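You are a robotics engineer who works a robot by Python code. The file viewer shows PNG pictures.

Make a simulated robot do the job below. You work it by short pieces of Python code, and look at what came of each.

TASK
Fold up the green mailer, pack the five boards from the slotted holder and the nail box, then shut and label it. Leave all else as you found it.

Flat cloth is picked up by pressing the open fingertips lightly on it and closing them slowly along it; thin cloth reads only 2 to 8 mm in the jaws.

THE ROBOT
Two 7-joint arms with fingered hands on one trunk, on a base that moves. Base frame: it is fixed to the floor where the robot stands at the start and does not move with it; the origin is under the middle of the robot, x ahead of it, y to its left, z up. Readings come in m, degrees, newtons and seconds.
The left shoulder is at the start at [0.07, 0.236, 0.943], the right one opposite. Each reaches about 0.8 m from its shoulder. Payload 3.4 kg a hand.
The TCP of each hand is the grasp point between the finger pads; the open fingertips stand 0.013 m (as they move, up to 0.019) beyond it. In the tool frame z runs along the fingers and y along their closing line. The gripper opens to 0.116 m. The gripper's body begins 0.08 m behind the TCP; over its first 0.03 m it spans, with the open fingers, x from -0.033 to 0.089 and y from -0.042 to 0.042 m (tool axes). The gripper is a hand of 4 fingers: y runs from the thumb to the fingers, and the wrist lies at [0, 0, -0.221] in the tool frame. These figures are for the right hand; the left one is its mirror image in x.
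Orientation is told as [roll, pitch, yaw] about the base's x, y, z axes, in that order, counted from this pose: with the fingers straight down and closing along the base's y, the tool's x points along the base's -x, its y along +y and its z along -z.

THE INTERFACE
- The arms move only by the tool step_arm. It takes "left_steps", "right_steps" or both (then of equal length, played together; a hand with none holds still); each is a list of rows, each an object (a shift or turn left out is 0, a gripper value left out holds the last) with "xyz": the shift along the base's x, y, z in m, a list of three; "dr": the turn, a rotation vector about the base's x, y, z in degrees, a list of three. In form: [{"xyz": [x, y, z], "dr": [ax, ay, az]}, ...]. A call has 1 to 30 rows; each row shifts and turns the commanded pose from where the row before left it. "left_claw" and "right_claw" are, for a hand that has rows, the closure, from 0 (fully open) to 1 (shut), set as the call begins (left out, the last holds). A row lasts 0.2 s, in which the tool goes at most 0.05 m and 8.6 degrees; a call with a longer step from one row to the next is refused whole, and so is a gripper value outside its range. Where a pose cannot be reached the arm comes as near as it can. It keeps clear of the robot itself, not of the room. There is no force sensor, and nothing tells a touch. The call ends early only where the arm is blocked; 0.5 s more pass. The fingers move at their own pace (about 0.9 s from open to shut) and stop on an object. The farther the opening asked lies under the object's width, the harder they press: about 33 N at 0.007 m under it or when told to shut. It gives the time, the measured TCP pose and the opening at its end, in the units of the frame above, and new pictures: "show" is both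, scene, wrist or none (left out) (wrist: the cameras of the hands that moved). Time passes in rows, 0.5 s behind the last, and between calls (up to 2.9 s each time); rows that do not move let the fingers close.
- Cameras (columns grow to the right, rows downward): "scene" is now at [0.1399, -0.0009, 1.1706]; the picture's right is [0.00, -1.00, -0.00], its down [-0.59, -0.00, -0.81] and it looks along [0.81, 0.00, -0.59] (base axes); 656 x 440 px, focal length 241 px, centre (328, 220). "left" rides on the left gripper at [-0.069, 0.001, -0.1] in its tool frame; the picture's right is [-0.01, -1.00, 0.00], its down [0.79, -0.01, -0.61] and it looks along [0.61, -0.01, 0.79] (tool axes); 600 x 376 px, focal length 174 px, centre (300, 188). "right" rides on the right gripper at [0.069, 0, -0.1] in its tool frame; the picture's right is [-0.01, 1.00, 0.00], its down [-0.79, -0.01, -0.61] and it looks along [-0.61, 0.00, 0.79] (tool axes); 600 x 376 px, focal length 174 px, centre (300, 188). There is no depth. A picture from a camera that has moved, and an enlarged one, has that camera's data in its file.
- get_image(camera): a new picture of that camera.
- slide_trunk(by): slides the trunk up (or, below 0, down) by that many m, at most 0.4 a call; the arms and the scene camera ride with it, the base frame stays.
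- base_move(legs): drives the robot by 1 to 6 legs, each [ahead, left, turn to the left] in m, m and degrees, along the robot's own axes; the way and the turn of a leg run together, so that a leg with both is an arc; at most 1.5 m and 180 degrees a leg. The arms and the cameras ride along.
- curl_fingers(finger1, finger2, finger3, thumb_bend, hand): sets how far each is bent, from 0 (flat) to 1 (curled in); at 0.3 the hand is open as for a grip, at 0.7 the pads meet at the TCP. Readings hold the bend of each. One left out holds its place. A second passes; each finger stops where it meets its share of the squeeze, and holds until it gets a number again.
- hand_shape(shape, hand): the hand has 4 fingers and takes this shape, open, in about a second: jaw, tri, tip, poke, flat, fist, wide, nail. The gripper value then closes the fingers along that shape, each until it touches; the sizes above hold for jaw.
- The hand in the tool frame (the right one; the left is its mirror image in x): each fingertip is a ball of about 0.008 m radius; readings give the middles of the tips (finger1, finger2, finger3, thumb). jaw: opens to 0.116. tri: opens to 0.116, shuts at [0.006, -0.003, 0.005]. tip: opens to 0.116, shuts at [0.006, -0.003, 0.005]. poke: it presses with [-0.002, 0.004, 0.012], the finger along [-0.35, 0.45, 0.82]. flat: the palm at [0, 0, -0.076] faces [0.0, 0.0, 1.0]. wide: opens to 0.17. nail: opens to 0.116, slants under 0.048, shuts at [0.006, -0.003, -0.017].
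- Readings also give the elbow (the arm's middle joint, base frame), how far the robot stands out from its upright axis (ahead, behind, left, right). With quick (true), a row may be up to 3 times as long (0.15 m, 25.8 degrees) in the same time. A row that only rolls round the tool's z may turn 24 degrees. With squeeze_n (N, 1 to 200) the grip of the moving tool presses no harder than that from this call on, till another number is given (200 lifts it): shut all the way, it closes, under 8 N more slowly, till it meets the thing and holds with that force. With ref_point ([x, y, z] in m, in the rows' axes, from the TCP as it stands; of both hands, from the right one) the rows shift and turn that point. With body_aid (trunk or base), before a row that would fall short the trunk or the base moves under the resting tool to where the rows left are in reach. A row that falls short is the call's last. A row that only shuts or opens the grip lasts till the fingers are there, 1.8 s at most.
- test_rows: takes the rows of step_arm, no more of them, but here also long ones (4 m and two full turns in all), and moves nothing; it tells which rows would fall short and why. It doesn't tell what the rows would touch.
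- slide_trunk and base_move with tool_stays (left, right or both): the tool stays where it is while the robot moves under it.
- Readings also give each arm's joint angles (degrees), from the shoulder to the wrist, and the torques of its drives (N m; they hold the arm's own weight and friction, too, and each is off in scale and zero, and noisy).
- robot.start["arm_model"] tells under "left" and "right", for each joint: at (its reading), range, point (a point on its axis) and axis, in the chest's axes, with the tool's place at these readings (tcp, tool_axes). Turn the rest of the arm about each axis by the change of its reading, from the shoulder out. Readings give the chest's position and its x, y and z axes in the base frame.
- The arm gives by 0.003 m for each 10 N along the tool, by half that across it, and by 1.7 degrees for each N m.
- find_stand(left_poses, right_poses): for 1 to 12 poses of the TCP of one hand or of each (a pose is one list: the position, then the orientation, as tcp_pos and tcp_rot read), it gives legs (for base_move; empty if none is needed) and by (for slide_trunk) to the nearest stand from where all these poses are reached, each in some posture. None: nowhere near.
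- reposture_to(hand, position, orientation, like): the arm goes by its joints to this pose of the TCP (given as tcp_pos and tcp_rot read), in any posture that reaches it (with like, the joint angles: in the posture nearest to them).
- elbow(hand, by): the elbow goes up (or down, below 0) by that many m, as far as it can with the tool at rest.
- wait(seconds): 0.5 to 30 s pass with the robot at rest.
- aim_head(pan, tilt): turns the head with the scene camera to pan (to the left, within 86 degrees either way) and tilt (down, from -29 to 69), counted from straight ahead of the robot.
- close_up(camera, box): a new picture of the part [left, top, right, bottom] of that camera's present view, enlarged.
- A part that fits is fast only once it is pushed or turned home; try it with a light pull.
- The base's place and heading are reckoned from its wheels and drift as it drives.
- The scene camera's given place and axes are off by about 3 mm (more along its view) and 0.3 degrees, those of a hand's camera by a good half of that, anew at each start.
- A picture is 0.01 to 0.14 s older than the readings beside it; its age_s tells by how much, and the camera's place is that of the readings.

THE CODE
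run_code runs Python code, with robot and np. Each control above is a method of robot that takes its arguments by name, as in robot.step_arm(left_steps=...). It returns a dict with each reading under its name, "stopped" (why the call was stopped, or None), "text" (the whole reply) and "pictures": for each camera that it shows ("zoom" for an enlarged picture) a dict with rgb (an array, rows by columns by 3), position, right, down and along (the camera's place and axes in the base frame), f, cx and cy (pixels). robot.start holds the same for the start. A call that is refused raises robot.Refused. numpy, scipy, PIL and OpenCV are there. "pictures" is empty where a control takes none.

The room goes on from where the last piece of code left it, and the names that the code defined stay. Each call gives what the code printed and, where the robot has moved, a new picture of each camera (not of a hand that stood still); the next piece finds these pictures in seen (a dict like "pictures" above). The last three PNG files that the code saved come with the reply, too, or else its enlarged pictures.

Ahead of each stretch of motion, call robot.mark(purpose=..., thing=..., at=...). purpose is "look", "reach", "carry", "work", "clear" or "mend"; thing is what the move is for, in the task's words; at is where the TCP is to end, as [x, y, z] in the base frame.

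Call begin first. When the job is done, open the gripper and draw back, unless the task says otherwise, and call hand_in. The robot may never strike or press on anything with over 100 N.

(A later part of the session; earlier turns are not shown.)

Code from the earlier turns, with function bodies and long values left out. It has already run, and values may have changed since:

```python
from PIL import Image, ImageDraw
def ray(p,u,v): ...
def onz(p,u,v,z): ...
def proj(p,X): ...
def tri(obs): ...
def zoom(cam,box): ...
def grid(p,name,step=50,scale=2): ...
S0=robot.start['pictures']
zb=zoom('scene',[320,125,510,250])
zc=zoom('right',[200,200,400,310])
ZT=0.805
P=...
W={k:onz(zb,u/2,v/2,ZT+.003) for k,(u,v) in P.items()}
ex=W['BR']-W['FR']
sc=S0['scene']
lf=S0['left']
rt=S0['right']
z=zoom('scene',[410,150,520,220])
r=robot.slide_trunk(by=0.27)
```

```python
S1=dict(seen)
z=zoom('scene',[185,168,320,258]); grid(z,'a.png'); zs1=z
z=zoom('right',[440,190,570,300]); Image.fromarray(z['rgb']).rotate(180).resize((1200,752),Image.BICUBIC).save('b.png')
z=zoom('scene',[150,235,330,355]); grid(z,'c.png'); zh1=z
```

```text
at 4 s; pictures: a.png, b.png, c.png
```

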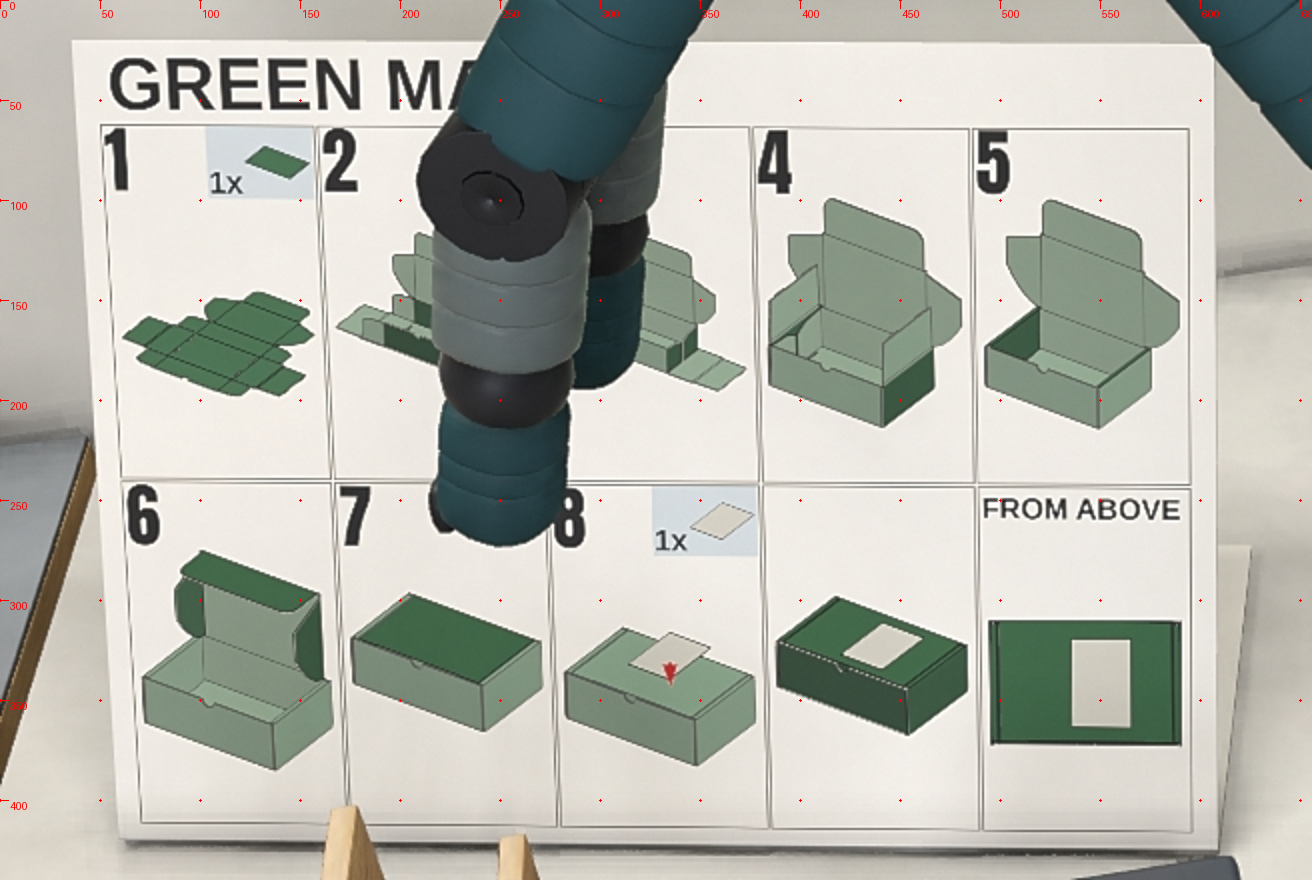

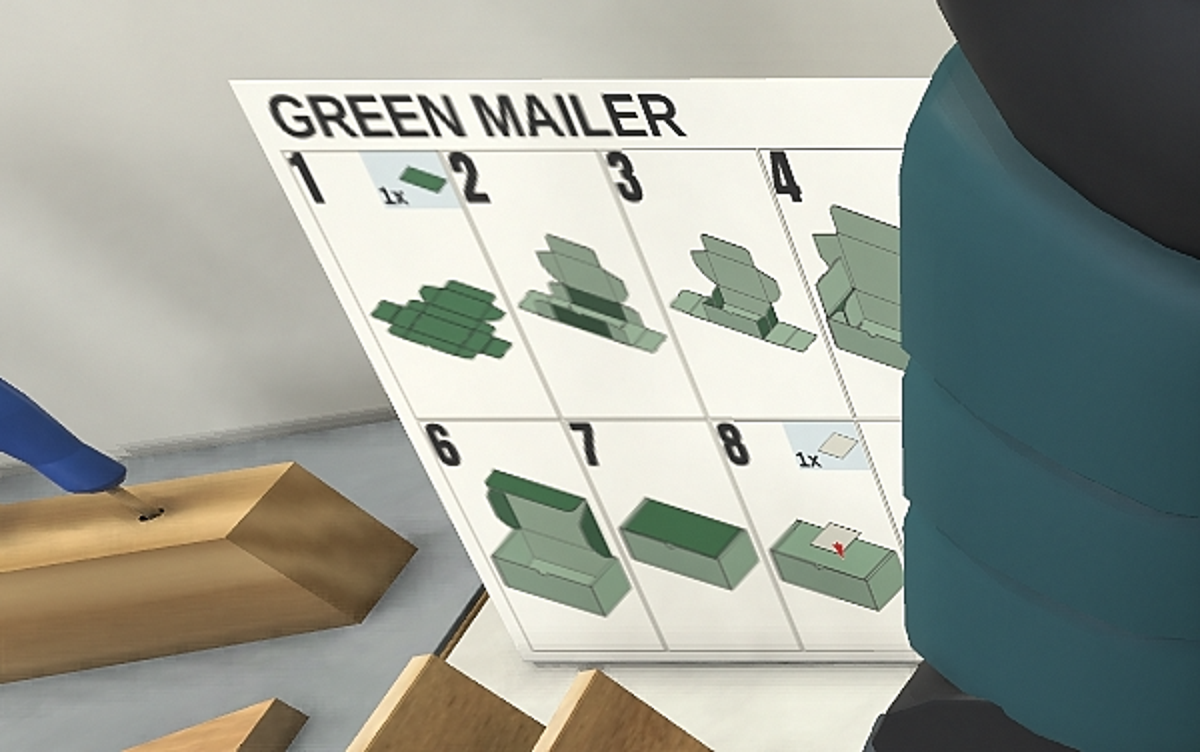

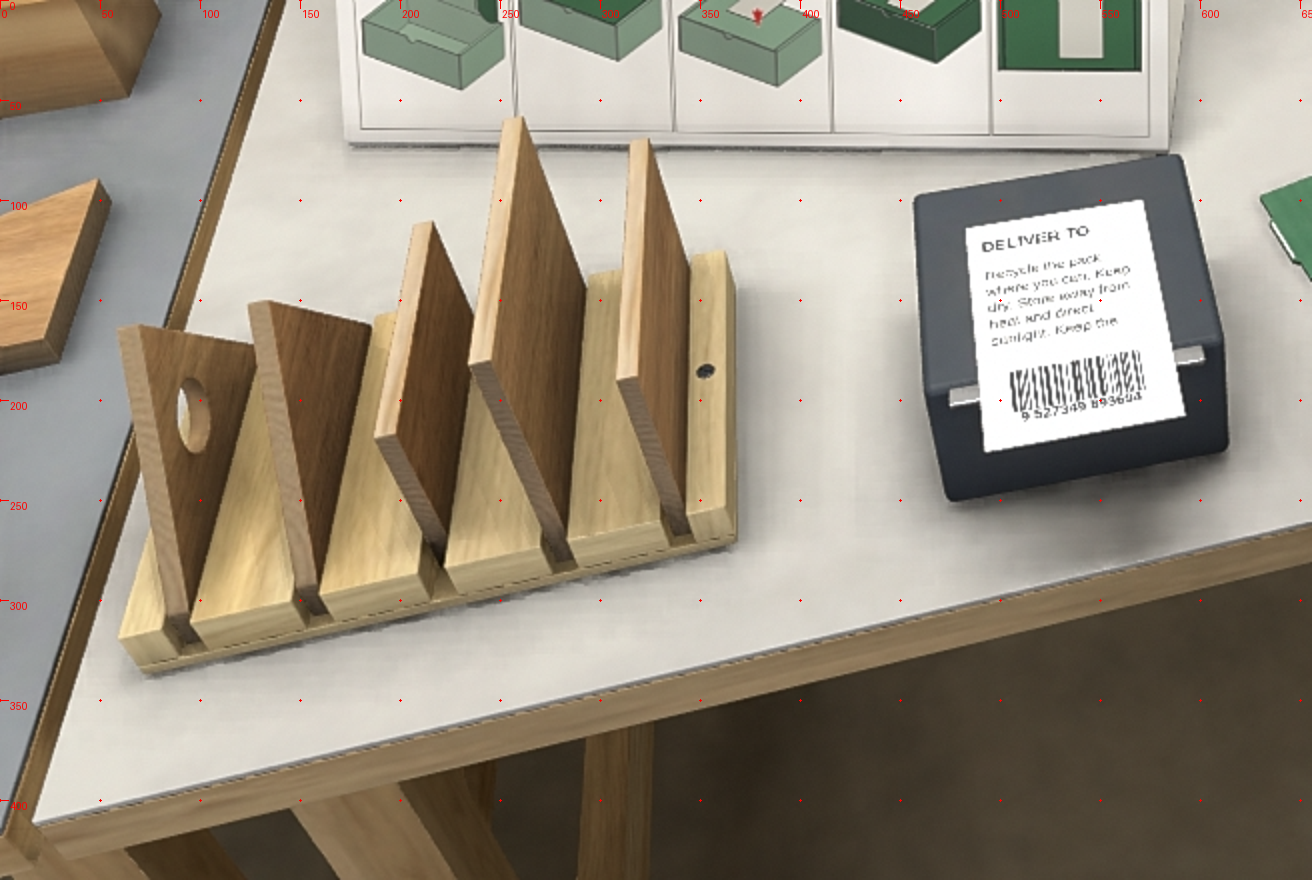

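```python
z=zoom('scene',[0,180,200,380]); grid(z,'a.png')
z=zoom('left',[0,0,240,150]); grid(z,'b.png')
z=zoom('scene',[300,165,560,320]); grid(z,'c.png'); zb1=z
```

```text
at 4 s; pictures: a.png, b.png, c.png
```

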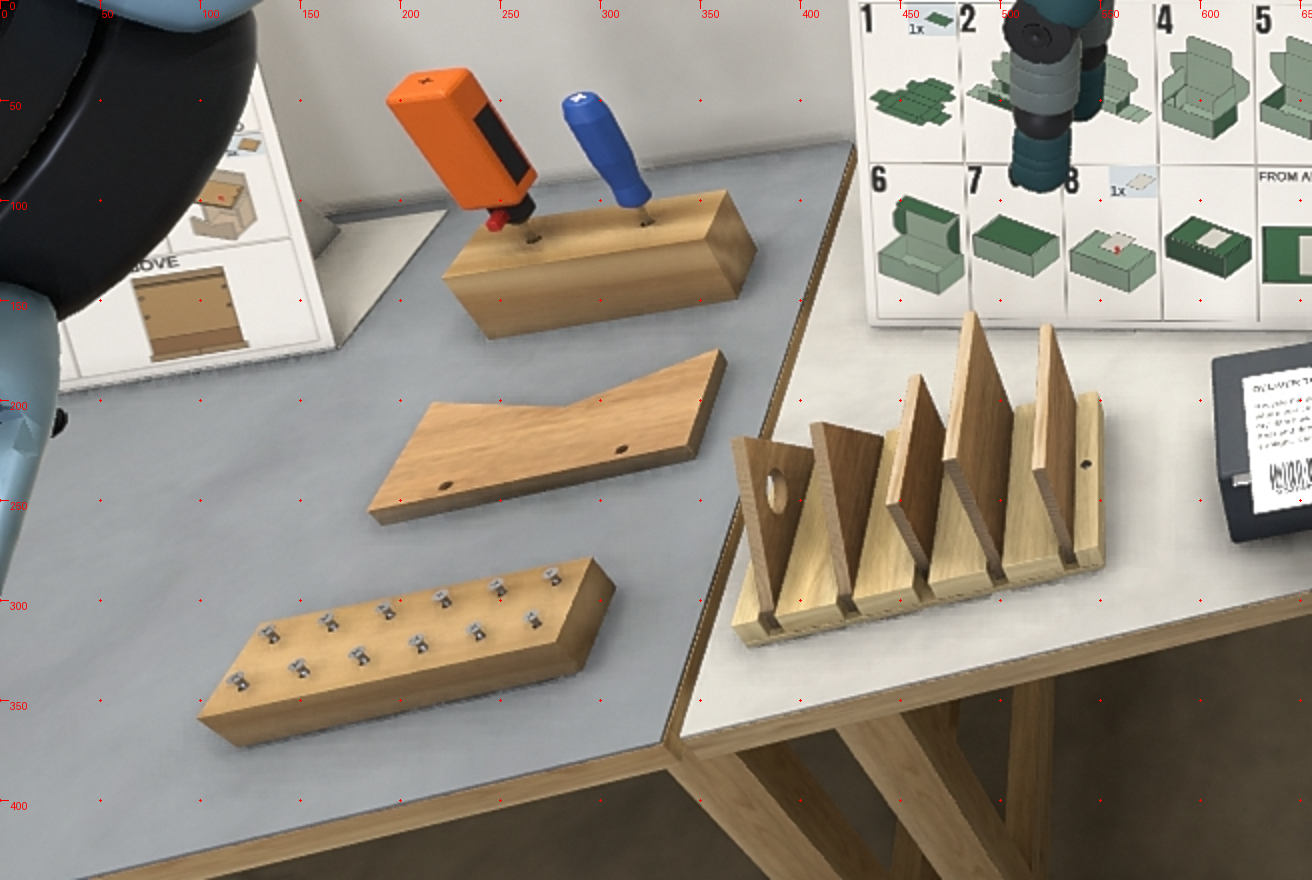

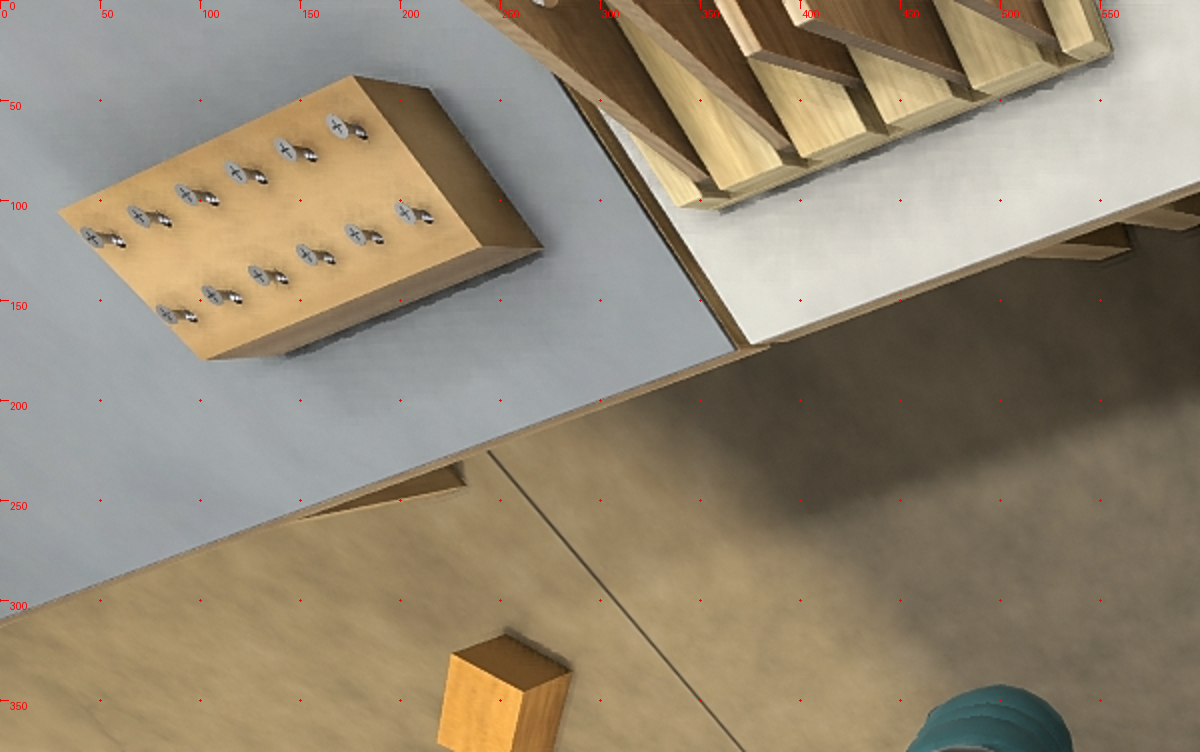

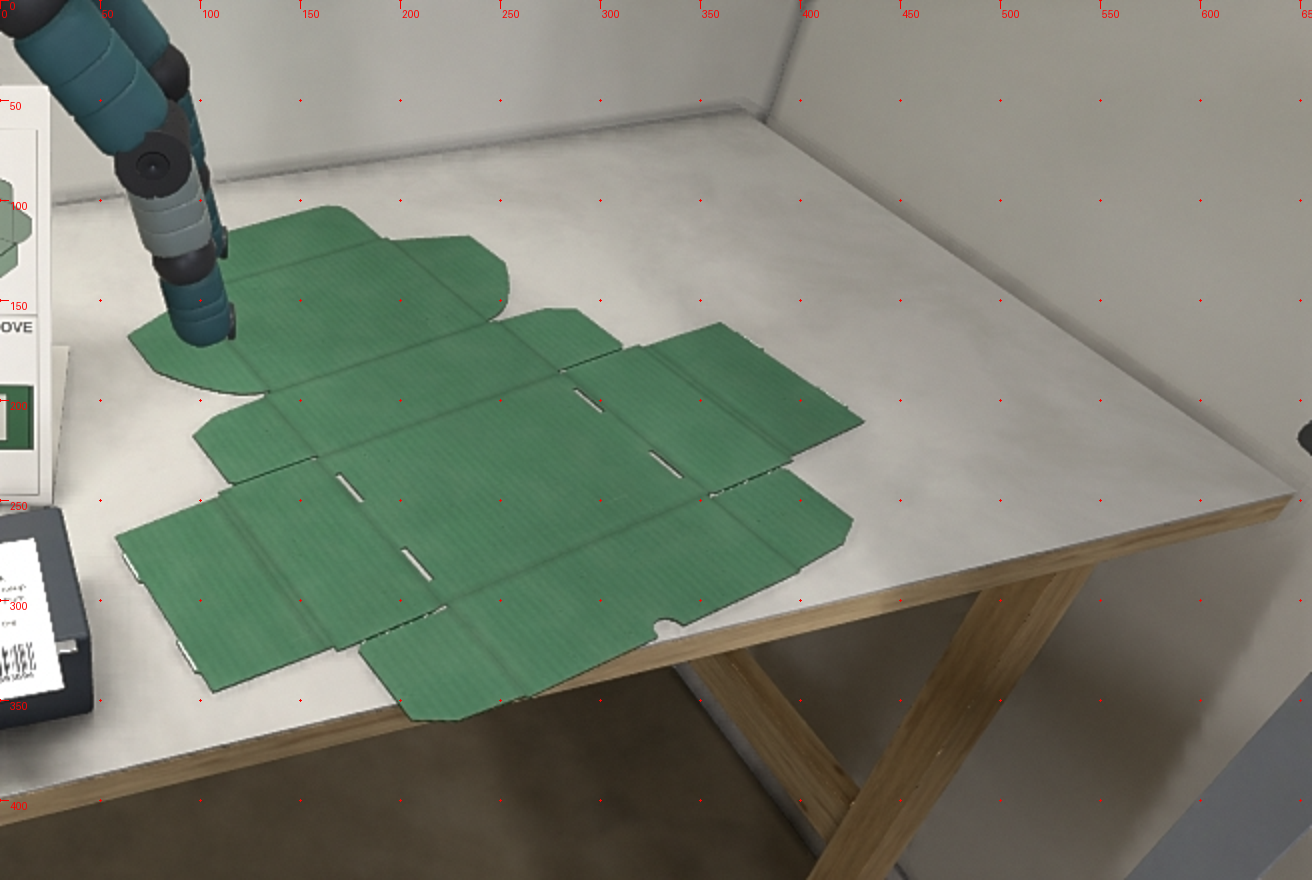

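```python
for k,(a,b) in {'FR':((1000,458),(709,496)),'FL':((572,592),(446,606)),'innerRf':((1239,373),(864,421)),'innerRb':((985,263),(720,323)),'innerLf':((177,700),(213,691)),'innerLb':((10,510),(116,537)),'BL':((342,415),(318,457)),'BR':((733,317),(558,372))}.items():
    X,res=tri([(zb,a[0]/2,a[1]/2),(zb1,b[0]/2,b[1]/2)]); print(k,X,res)
z=zoom('right',[220,130,480,300]); grid(z,'a.png'); zr1=z
grid(S1['right'],'b.png')
grid(S1['left'],'c.png')
```

```text
FR [ 0.7872 -0.4149  0.8089] [0.0001 0.0001]
FL [ 0.6864 -0.2024  0.8049] [0.0002 0.0002]
innerRf [ 0.873  -0.5694  0.8077] [0.0001 0.0001]
innerRb [ 1.0014 -0.5037  0.8098] [0.0001 0.0001]
innerLf [ 0.6198 -0.0434  0.802 ] [0.0005 0.0005]
innerLb [0.7491 0.0204 0.8045] [0.0007 0.0007]
BL [ 0.8319 -0.1322  0.8061] [0.0011 0.0011]
BR [ 0.9319 -0.3437  0.8098] [0.0003 0.0003]
at 4 s; pictures: a.png, b.png, c.png
```

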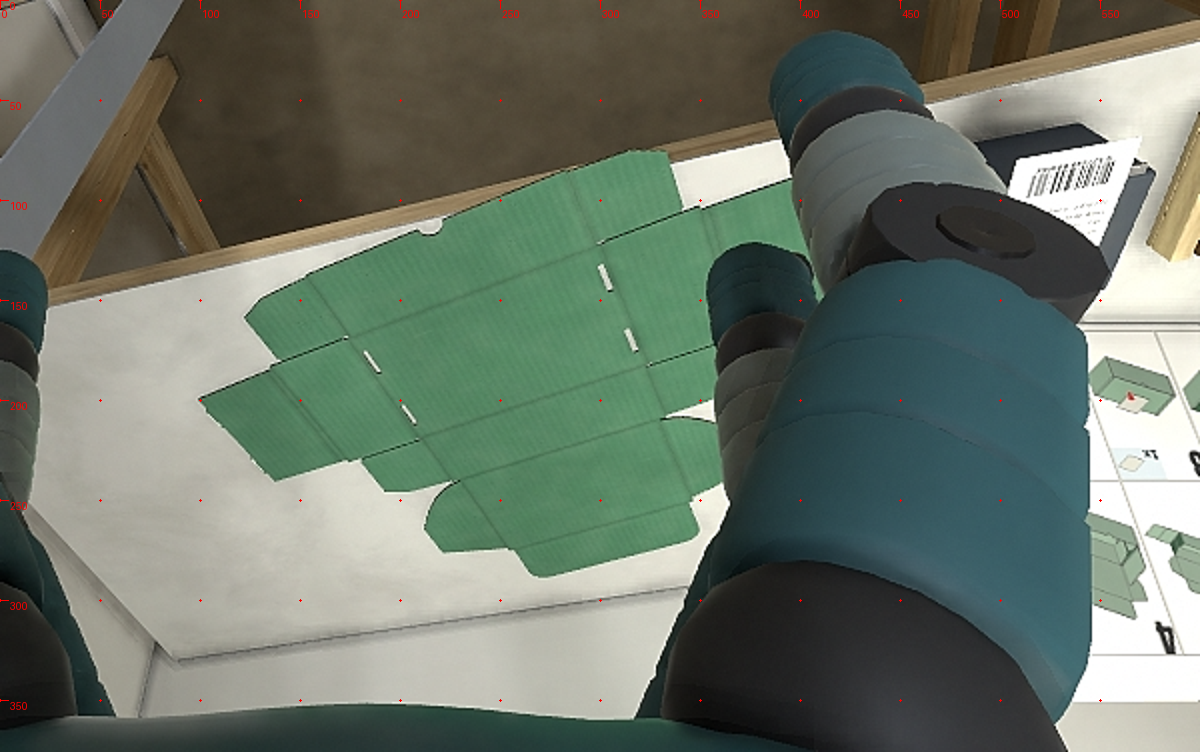

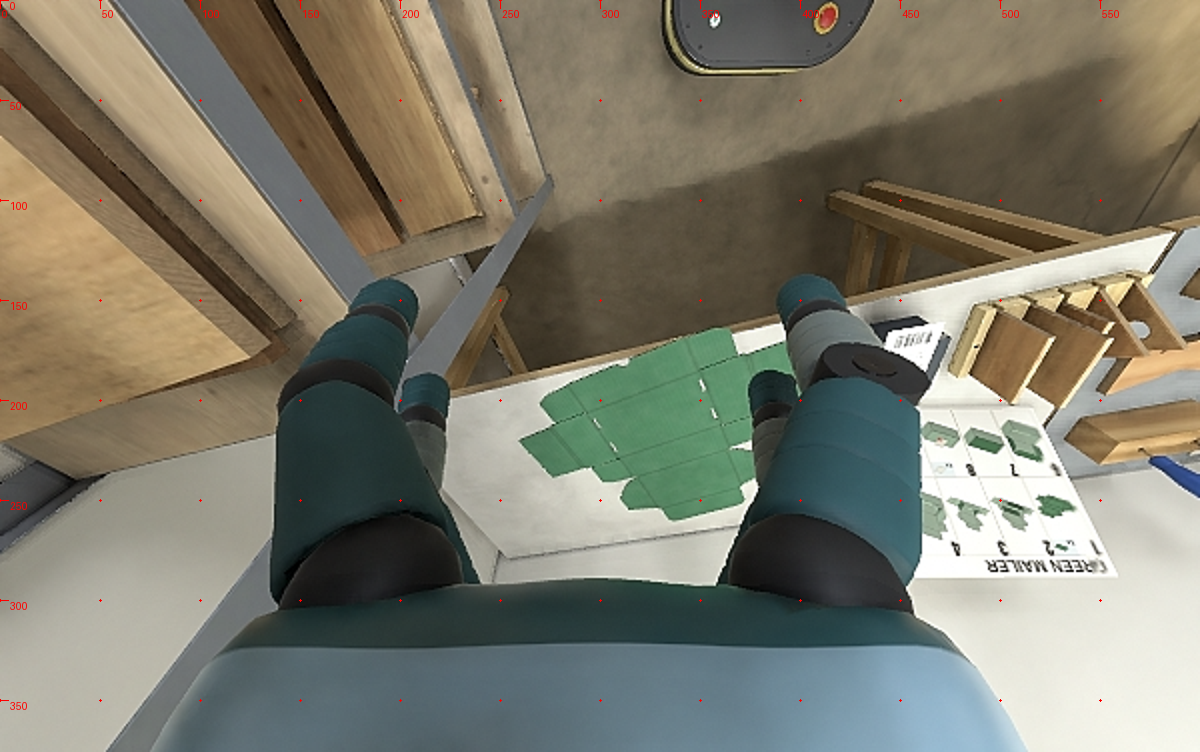

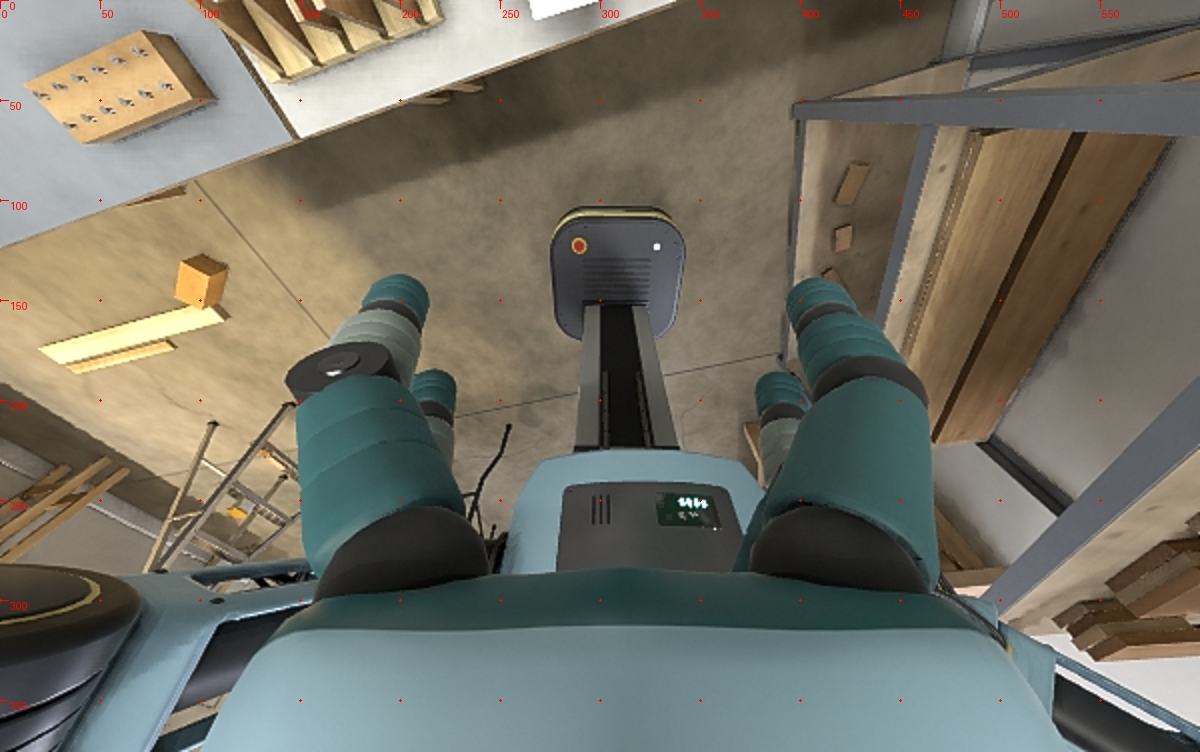

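```python
z=zoom('scene',[155,245,265,335]); grid(z,'a.png'); zh2=z
z=zoom('right',[465,110,600,220]); grid(z,'b.png'); zh3=z
for k,(u,v) in {'post':(797,110),'post2':(782,362),'baseF':(618,207),'baseL':(551,260),'baseR':(685,260)}.items(): print(k,onz(S1['left'],u/2,v/2,0),onz(S1['left'],u/2,v/2,0.15))
for k,(u,v) in {'post':(550,183),'baseF':(740,75),'baseR':(661,10)}.items(): print(k,onz(S1['right'],u/2,v/2,0),onz(S1['right'],u/2,v/2,0.15))
```

```text
post [ 0.4867 -0.551   0.    ] [ 0.4857 -0.4844  0.15  ]
post2 [-0.465  -0.8174  0.    ] [-0.3611 -0.7214  0.15  ]
baseF [ 0.2042 -0.0069  0.    ] [ 0.2343 -0.0002  0.15  ]
baseL [0.01   0.2486 0.    ] [0.0616 0.2271 0.15  ]
baseR [ 0.0164 -0.2778  0.    ] [ 0.0672 -0.2413  0.15  ]
post [ 0.4857 -0.5473  0.    ] [ 0.4642 -0.5286  0.15  ]
baseF [0.2147 0.0295 0.    ] [ 0.2238 -0.0169  0.15  ]
baseR [ 0.0814 -0.2123  0.    ] [ 0.1056 -0.2314  0.15  ]
at 4 s; pictures: a.png, b.png
```

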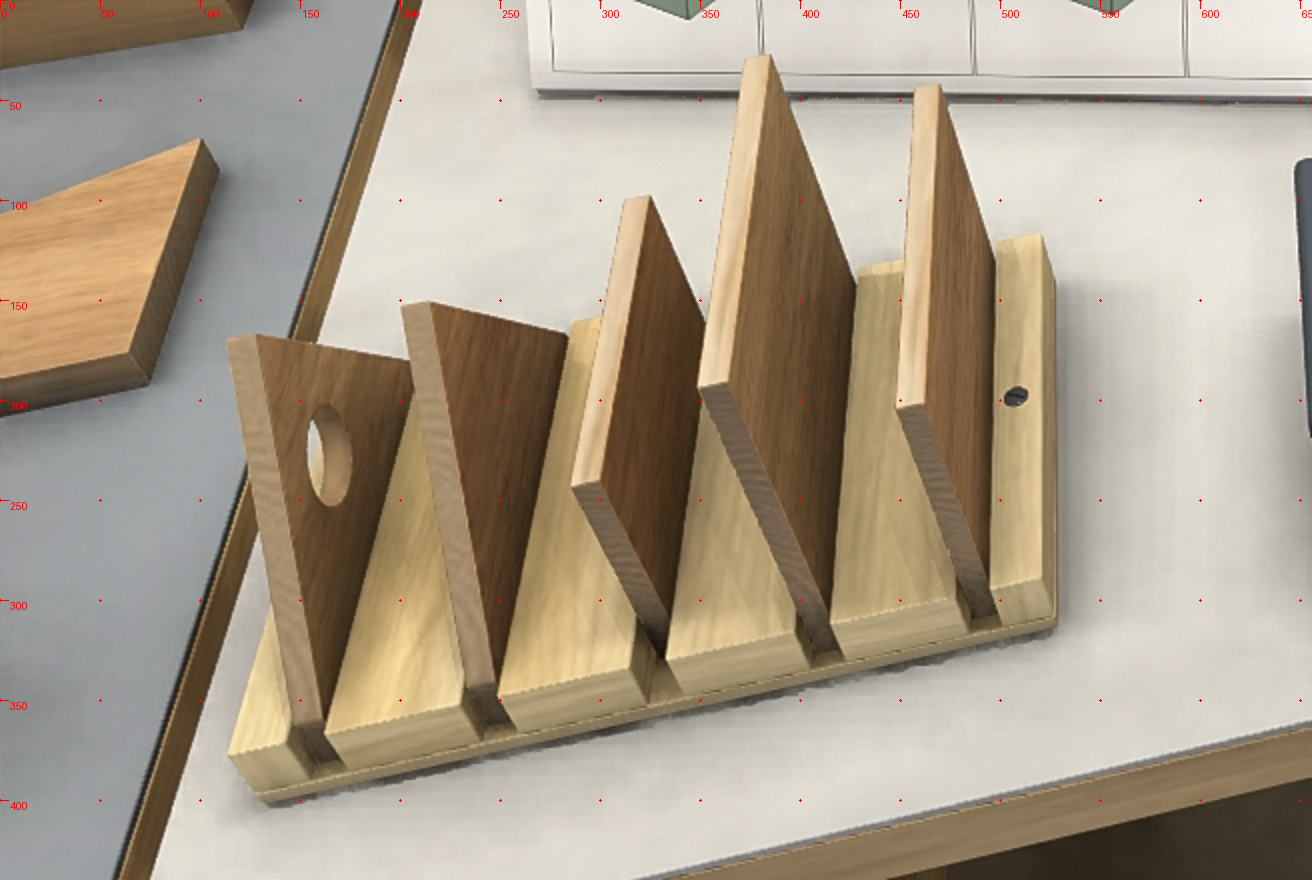

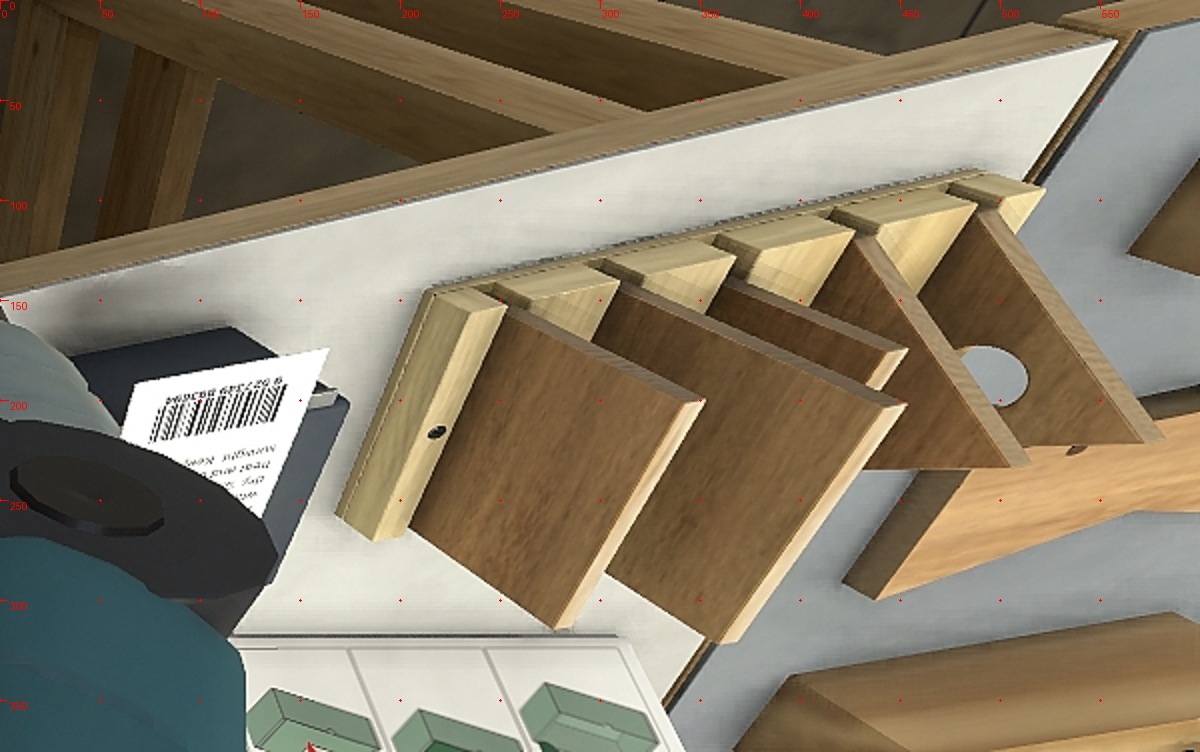

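```python
from scipy.spatial.transform import Rotation as Rot
from scipy.optimize import least_squares
AM=robot.start['arm_model']
R0=np.diag([-1.,1,-1])
def rpy2R(r): return Rot.from_euler('xyz',r,degrees=True).as_matrix()@R0
def R2rpy(R): return Rot.from_matrix(R@R0).as_euler('xyz',degrees=True)
def rv(ax,deg): 
    ax=np.array(ax,float); return Rot.from_rotvec(ax/np.linalg.norm(ax)*np.radians(deg)).as_matrix()
def fk(h,q):
    m=AM[h]; R=np.eye(3); t=np.zeros(3); pts=[]
    for i in range(7):
        p=np.array(m['point'][i]); Ri=rv(m['axis'][i],q[i]-m['at'][i])
        pts.append(R@p+t)
        t=R@(p-Ri@p)+t; R=R@Ri
    return R@np.array(m['tcp'])+t, R@np.array(m['tool_axes']).T, np.array(pts)
def chest(r): return np.array(r['chest position']),np.array(r['chest axes']).T
last=r
c,C=chest(last)
for h in ['left','right']:
    p,R,pts=fk(h,last[h+'_joint angles']); print(c+C@p,R2rpy(C@R),c+C@pts[3],last[h+'_elbow'])
    print(np.linalg.norm(pts[3]-pts[1]),np.linalg.norm(pts[5]-pts[3]))
t=robot.test_rows(right_steps=[{'xyz':[0.1,0.15,-0.1]}]); print(t)
# sign and other things
for k,(u,v) in {'signBL':(122,845),'signBR':(1218,855),'standR':(1251,546)}.items(): print(k,onz(zs1,u/2,v/2,ZT))
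print(tri([(zs1,72/2,40/2),(S1['right'],1117/2,577/2)]))
```

```text
[0.4046 0.0548 1.2611] [0.1718 0.0235 0.0074] [0.3018 0.3043 1.3418] [0.3018, 0.3056, 1.3405]
0.2749467399964088 0.3049092158277741
[ 0.3606 -0.3797  1.2275] [0.0157 0.0331 0.003 ] [ 0.0707 -0.4487  1.3848] [0.0726, -0.4469, 1.3883]
0.27492533365910143 0.30489819679661945
{'stopped': None, 'text': 'every row is in reach\nright fingertips at the last pose, as now bent (base frame): [[0.443, -0.163, 1.123], [0.481, -0.163, 1.123], [0.481, -0.295, 1.123], [0.443, -0.295, 1.123]]', 'every row is in reach': '', 'right fingertips at the last pose, as now bent (base frame)': [[0.443, -0.163, 1.123], [0.481, -0.163, 1.123], [0.481, -0.295, 1.123], [0.443, -0.295, 1.123]], 'pictures': {}}
signBL [0.7832 0.4862 0.805 ]
signBR [0.779  0.0671 0.805 ]
standR [0.9729 0.0645 0.805 ]
(array([0.9235, 0.4801, 1.0719]), array([0.0004, 0.0004]))
at 4 s; pictures: scene
```

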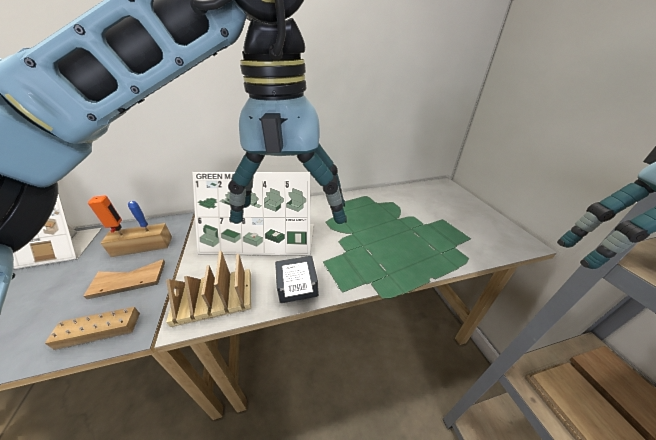

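```python
from scipy.spatial.transform import Slerp
CMD={}
def sync(r,hands=('left','right')):
    for h in hands: CMD[h]=(np.array(r[h+'_tcp_pos'],float),rpy2R(r[h+'_tcp_rot']))
sync(last)
def ang(Ra,Rb): return np.degrees(np.linalg.norm(Rot.from_matrix(Rb@Ra.T).as_rotvec()))
def interp(a,b,s):
    w=Rot.from_matrix(b[1]@a[1].T).as_rotvec()
    return (a[0]+(b[0]-a[0])*s,Rot.from_rotvec(w*s).as_matrix()@a[1])
def seg(a,b,step=0.035,dstep=7.5,n=None):
    if n is None: n=max(1,int(np.ceil(max(np.linalg.norm(b[0]-a[0])/step,ang(a[1],b[1])/dstep)-1e-9)))
    return [interp(a,b,(i+1)/n) for i in range(n)]
def path(h,wps,step=0.035,dstep=7.5,start=None):
    a=start or CMD[h]; out=[]
    for w in wps:
        b=(np.array(w[0],float),w[1] if w[1] is not None else a[1])
        out+=seg(a,b,w[2] if len(w)>2 else step,dstep); a=b
    return out
def rows(a,poses):
    out=[]
    for b in poses:
        out.append({'xyz':[float(x) for x in b[0]-a[0]],'dr':[float(x) for x in np.degrees(Rot.from_matrix(b[1]@a[1].T).as_rotvec())]}); a=b
    return out
def status(r):
    print('t',r['time'],'stopped',r['stopped'])
    for h in ('left','right'):
        p=np.array(r[h+'_tcp_pos']);R=rpy2R(r[h+'_tcp_rot'])
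        print(h,p,r[h+'_tcp_rot'],'err mm',np.round((p-CMD[h][0])*1000,1),'deg %.1f'%ang(R,CMD[h][1]),'open',r[h+'_opening'],'elb',r[h+'_elbow'],'q',r[h+'_joint angles'])
    print('chest',r['chest position'])
def play(L=None,R=None,lc=None,rc=None,show=None,quiet=False,**kw):
    global last
    P={'left':list(L or []),'right':list(R or [])}
    n=max(len(P['left']),len(P['right']))
    for h in P:
        if P[h]: P[h]+= [P[h][-1]]*(n-len(P[h]))
    i=0
    nch=int(np.ceil(n/30)); sz=int(np.ceil(n/nch))
    while i<n:
        a=dict(kw)
        for h,cl in (('left',lc),('right',rc)):
            if P[h]:
                a[h+'_steps']=rows(CMD[h],P[h][i:i+sz])
                if cl is not None: a[h+'_claw']=float(cl)
        if show and i+sz>=n: a['show']=show
        last=robot.step_arm(**a)
        for h in P:
            if P[h]: CMD[h]=P[h][min(i+sz,n)-1]
        if last['stopped']: print('STOPPED',last['text']); break
        i+=sz
    if not quiet: status(last)
    return last
def test(h,poses,start=None):
    a=CMD[h]
    if len(poses)>30:
        idx=np.unique(np.round(np.linspace(0,len(poses)-1,30)).astype(int)); poses=[poses[i] for i in idx]
    t=robot.test_rows(**{h+'_steps':rows(a,poses)}); print(h,t['text'].split('\n'+h+' fingertips')[0]); return t
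robot.mark(purpose='reach',thing='green mailer',at=[0.46,-0.26,1.13])
last=robot.hand_shape(shape='nail',hand='right')
print(last['right_fingertips'],last['right_bend'],last['right_opening'])
r=play(R=path('right',[([0.46,-0.26,1.13],rpy2R([0,0,0]))]),rc=0.72)
print(r['right_fingertips'],r['right_bend'],r['stands out'])
```

```text
[[0.019, 0.0661, 0.0056], [-0.0187, 0.0662, 0.0046], [-0.0191, -0.0659, 0.0046], [0.019, -0.0666, 0.0052]] [0.3, 0.3, 0.3, 0.3] 0.1159
t 7.5 stopped None
left [0.4066 0.0546 1.2614] [0.1, 0.1, 0.0] err mm [-2.   0.9  1. ] deg 0.1 open 0.1158 elb [0.3, 0.3043, 1.3433] q [117.8, 20.3, -75.2, 84.4, -64.1, 115.1, -16.6]
right [ 0.46   -0.2593  1.1337] [-0.1, -0.1, 0.0] err mm [0.  0.7 3.7] deg 0.1 open 0.0327 elb [0.1942, -0.4087, 1.3885] q [-29.6, 136.7, 37.2, 101.0, -51.8, 81.0, 124.8]
chest [0.0032, -0.0015, 1.2137]
[[0.0189, 0.0244, -0.0186], [-0.0196, 0.0243, -0.0184], [-0.0193, -0.0232, -0.0177], [0.0186, -0.0237, -0.0166]] [0.63, 0.63, 0.63, 0.48] [0.509, 0.263, 0.374, 0.49]
at 8 s; pictures: scene, right
```

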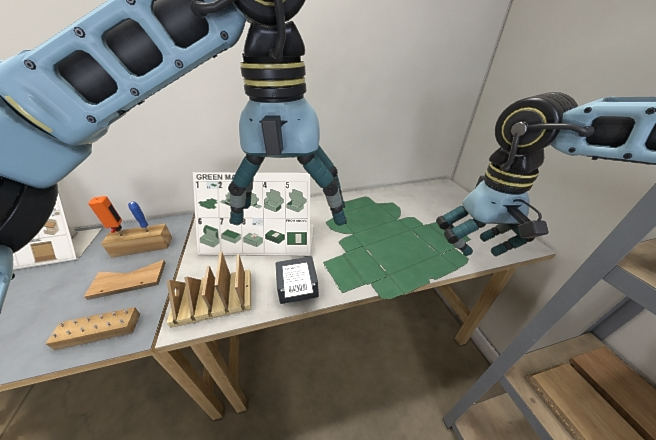

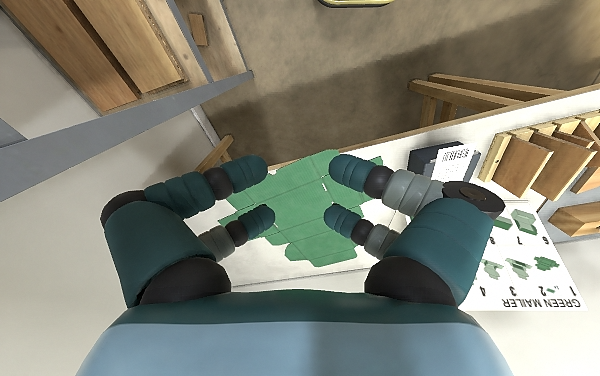

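```python
S2=dict(seen)
z=zoom('scene',[430,190,550,270]); grid(z,'a.png'); zn=z
z=zoom('right',[180,130,420,280]); grid(z,'b.png'); zn2=z
z=zoom('right',[400,130,600,256]); grid(z,'c.png')
print(last['text'])
```

```text
time: 7.5
left_tcp_pos: [0.4066, 0.0546, 1.2614]
left_tcp_rot: [0.1, 0.1, 0.0]
left_opening: 0.1158
left_shape: jaw
left_bend: [0.3, 0.3, 0.3, 0.3]
left_fingertips: [[-0.0194, 0.0655, 0.0056], [0.0196, 0.0659, 0.0052], [0.0191, -0.0656, 0.0044], [-0.0187, -0.0663, 0.0041]]
left_joint angles: [117.8, 20.3, -75.2, 84.4, -64.1, 115.1, -16.6]
left_joint torques: [13.17, 0.14, 4.96, -2.38, -0.11, -0.05, -0.06]
left_elbow: [0.3, 0.3043, 1.3433]
right_tcp_pos: [0.46, -0.2593, 1.1337]
right_tcp_rot: [-0.1, -0.1, 0.0]
right_opening: 0.0327
right_shape: nail
right_bend: [0.63, 0.63, 0.63, 0.48]
right_fingertips: [[0.0189, 0.0244, -0.0186], [-0.0196, 0.0243, -0.0184], [-0.0193, -0.0232, -0.0177], [0.0186, -0.0237, -0.0166]]
right_joint angles: [-29.6, 136.7, 37.2, 101.0, -51.8, 81.0, 124.8]
right_joint torques: [8.62, 4.05, 5.03, -3.83, 0.05, 0.04, -0.07]
right_elbow: [0.1942, -0.4087, 1.3885]
right joints allow a turn about the tool's z of: [50.0, -300.0]
trunk travel left (down, up): [-0.72, 0.22]
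robot x, y, heading: [0.0012, 0.0038, -0.1]
stands out: [0.509, 0.263, 0.374, 0.49]
chest position: [0.0032, -0.0015, 1.2137]
chest axes: [[1.0, 0.0, -0.0027], [0.0, 1.0, 0.0007], [0.0027, -0.0007, 1.0]]
head pan, tilt: [0.2, 36.2]
at 8 s; pictures: a.png, b.png, c.png
```

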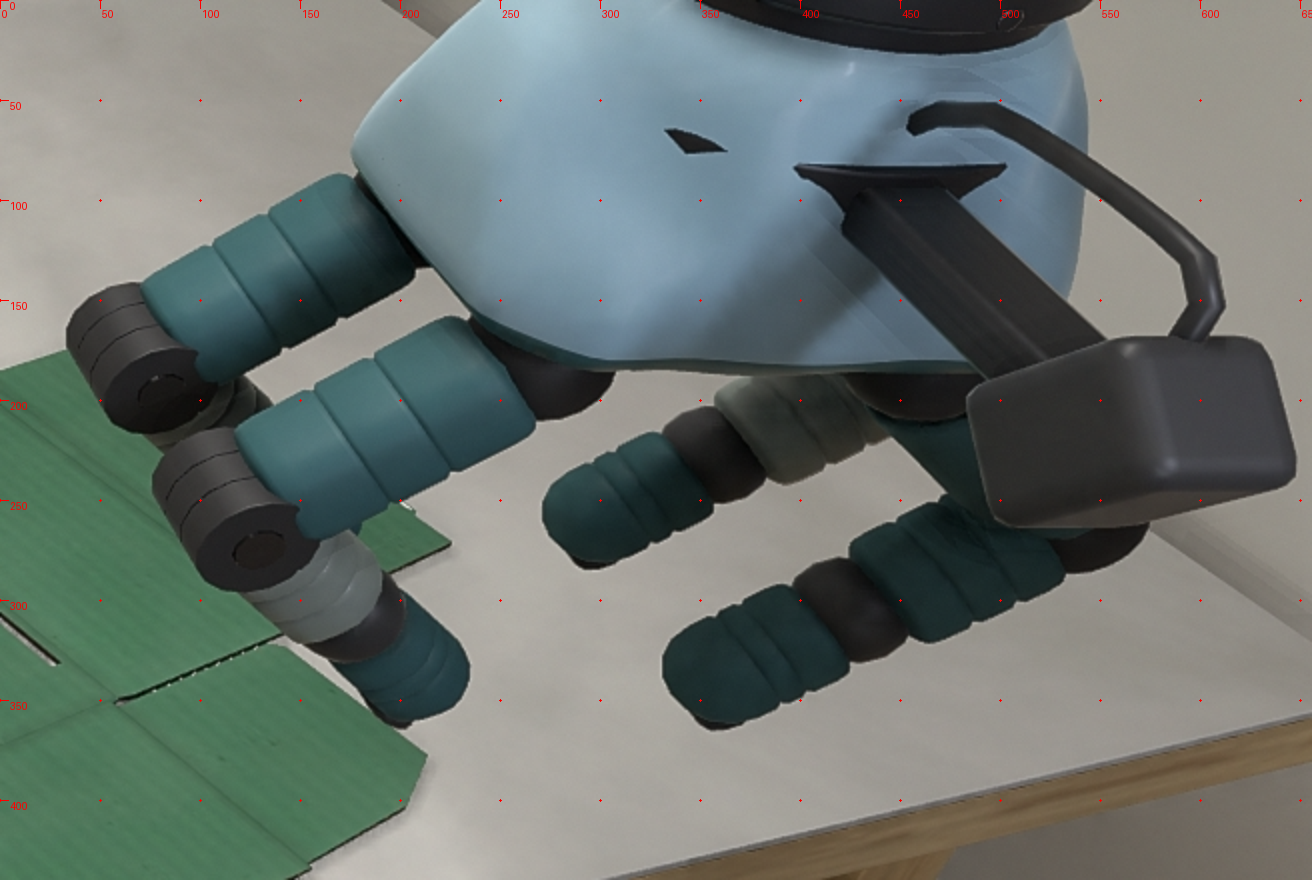

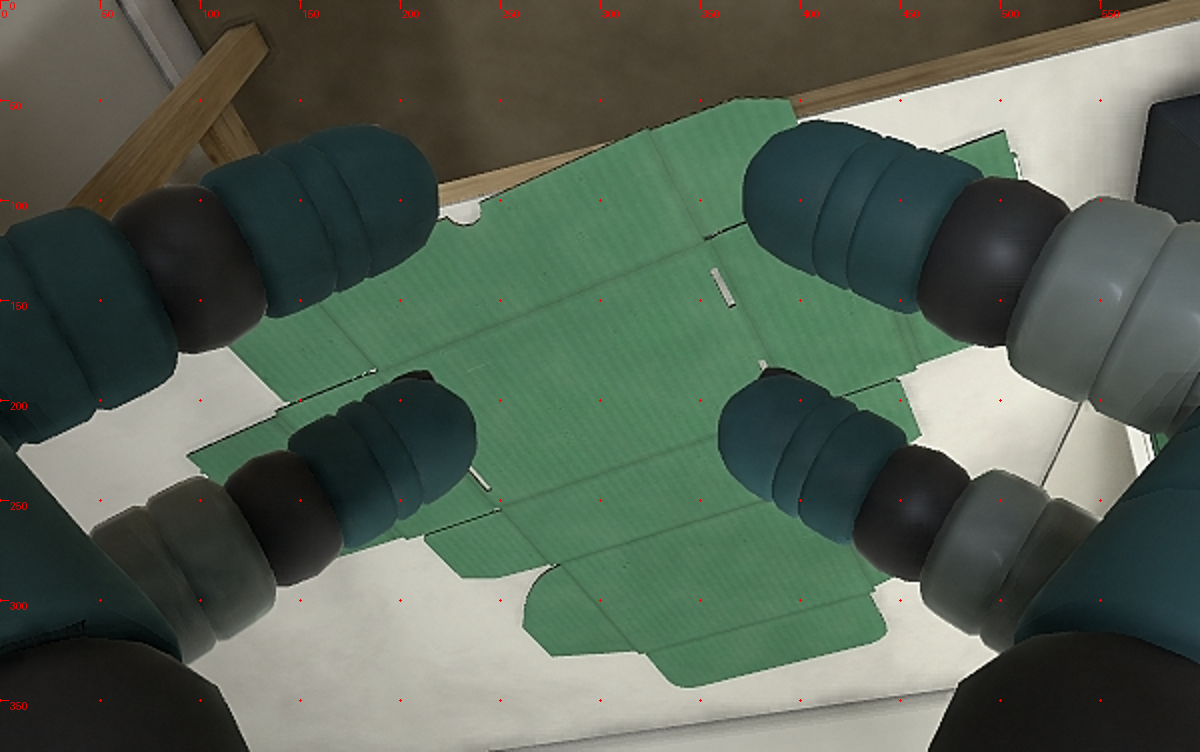

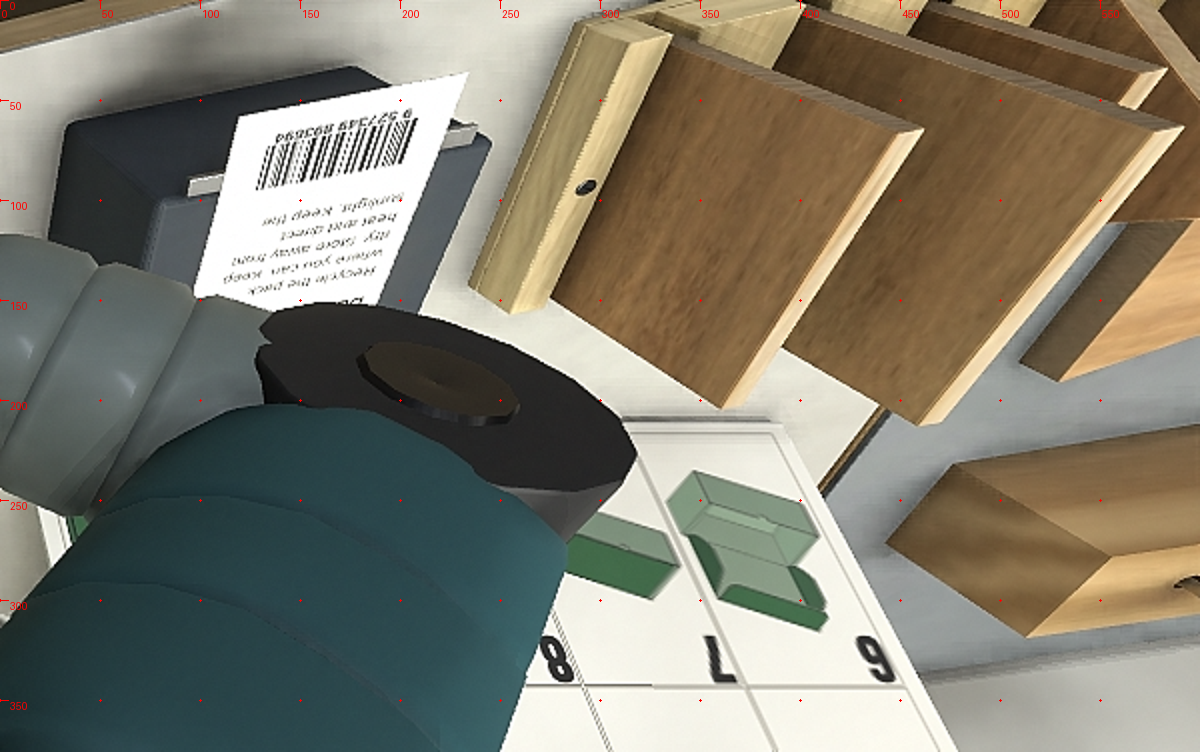

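```python
def tool(h,r=None):
    r=r or last; return np.array(r[h+'_tcp_pos']),rpy2R(r[h+'_tcp_rot'])
def on_toolx(p,u,v,h,x,r=None):
    t,R=tool(h,r); o,d=ray(p,u,v); o=R.T@(o-t); d=R.T@d
    return o+d*(x-o[0])/d[0]
for k,(u,v,x) in {'tip3':(420,432,-.019),'dip3':(270,518,-.019),'nail3':(428,372,-.014),'nail3b':(428,372,-.019),'tip2':(775,433,-.019),'dip2':(912,512,-.019),'nail2':(765,370,-.014),'tipT':(355,200,.019),'dipT':(188,268,.019),'tip1':(825,195,.019),'dip1':(993,262,.019)}.items():
    print(k,on_toolx(zn2,u/2,v/2,'right',x)*1000)
for k,(u,v,x) in {'pip1':(258,550,.03),'mcp1':(555,375,.019),'tipT':(712,668,.019),'tip1':(420,672,.019),'nail1':(405,724,.019),'nailT':(718,728,.019),'dipT':(850,608,.019),'pipT':(1095,530,.019)}.items():
    print(k,on_toolx(zn,u/2,v/2,'right',x)*1000)
t,R=tool('right')
for f in last['right_fingertips']: print(proj(zn,t+R@np.array(f))*2,proj(zn2,t+R@np.array(f))*2)
```

```text
tip3 [-19.     -24.8704 -17.5395]
dip3 [-19.     -41.1963 -31.9477]
nail3 [-14.     -24.1767 -10.8415]
nail3b [-19.     -25.6817  -5.4151]
tip2 [-19.      23.8414 -18.1306]
dip2 [-19.      38.7107 -31.5774]
nail2 [-14.      23.0362 -10.8831]
tipT [ 19.     -26.6708 -18.8048]
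dipT [ 19.     -40.3142 -31.3812]
tip1 [ 19.      24.9631 -18.5122]
dip1 [ 19.      38.7599 -31.3516]
pip1 [ 30.      61.3655 -55.7686]
mcp1 [ 19.      21.7588 -79.2113]
tipT [ 19.     -23.9248 -21.9429]
tip1 [ 19.      21.0068 -21.0309]
nail1 [19.     19.4988 -9.7266]
nailT [ 19.     -30.1904  -8.9135]
dipT [ 19.     -39.7668 -34.5236]
pipT [ 19.     -69.2362 -50.21  ]
[392.4179 682.772 ] [819.9666 196.1774]
[287.9816 522.9138] [778.2141 437.4427]
[570.8316 527.4297] [432.1922 434.3027]
[695.0245 690.9659] [386.4879 192.5345]
at 8 s; pictures: none, as the robot has not moved
```

```python
sync(last)
def Rz(d): return rv([0,0,1],d)
def Rx(d): return rv([1,0,0],d)
def Ry(d): return rv([0,1,0],d)
def ori(yaw,lean=0,az=0):
    # lean: wrist tilts toward azimuth az (deg; 0=+x,90=+y)
    a=np.radians(az); return (rv([-np.sin(a),np.cos(a),0],lean) if lean else np.eye(3))@Rz(yaw)@R0
def tost(st,p,R,dz=0):
    Q=Rz(-st[2]); return (Q@(np.array(p,float)-[st[0],st[1],dz]),Q@R)
for st,dz in [((0.29,-0.30,3),0.0),((0.29,-0.30,3),0.06),((0.25,-0.28,3),0.0)]:
    print('---',st,dz)
    wl=[tost(st,[0.55,-0.30,1.0],ori(90,10,180),dz),tost(st,[0.50,-0.39,0.80],ori(90,32,180),dz),tost(st,[0.56,-0.39,0.87],ori(90,20,180),dz),tost(st,[0.65,-0.39,0.86],ori(90,0,180),dz),tost(st,[0.66,-0.41,0.82],ori(90,35,90),dz)]
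    test('left',wl)
    wr=[tost(st,[0.74,-0.53,0.82],ori(90),dz),tost(st,[0.70,-0.51,0.82],ori(90),dz),tost(st,[0.88,-0.62,0.83],ori(0,50,-110),dz)]
    test('right',wr)
```

```text
--- (0.29, -0.3, 3) 0.0
left left hand would fall short: row 2, 3 (row 2: the arm would meet the robot's body; short by 0.139 m and 13.0 degrees; another posture of the arm reaches the last pose; with body_aid the robot looks for a place from which the rows are in reach)
right right hand would fall short: row 3 (row 3: joint 1, 2 at its end (1 is at the shoulder); short by 0.13 m and 61.0 degrees; another posture of the arm reaches the last pose; with body_aid the robot looks for a place from which the rows are in reach)
--- (0.29, -0.3, 3) 0.06
left left hand would fall short: row 2, 3 (row 2: the arm would meet the robot's body; short by 0.139 m and 13.0 degrees; another posture of the arm reaches the last pose; with body_aid the robot looks for a place from which the rows are in reach)
right right hand would fall short: row 1, 2, 3 (row 1: joint 1, 2 at its end (1 is at the shoulder); short by 0.063 m and 15.0 degrees; the last pose is in reach with the trunk moved by -0.15 m; with body_aid the robot looks for a place from which the rows are in reach)
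--- (0.25, -0.28, 3) 0.0
left left hand would fall short: row 2 (row 2: the arm would meet the robot's body; short by 0.073 m and 7.0 degrees; another posture of the arm reaches the last pose; with body_aid the robot looks for a place from which the rows are in reach)
right right hand would fall short: row 1, 3 (row 1: joint 1, 2 at its end (1 is at the shoulder); short by 0.016 m and 4.0 degrees; the last pose is in reach with the trunk moved by -0.1 m; with body_aid the robot looks for a place from which the rows are in reach)
at 8 s; pictures: scene
```

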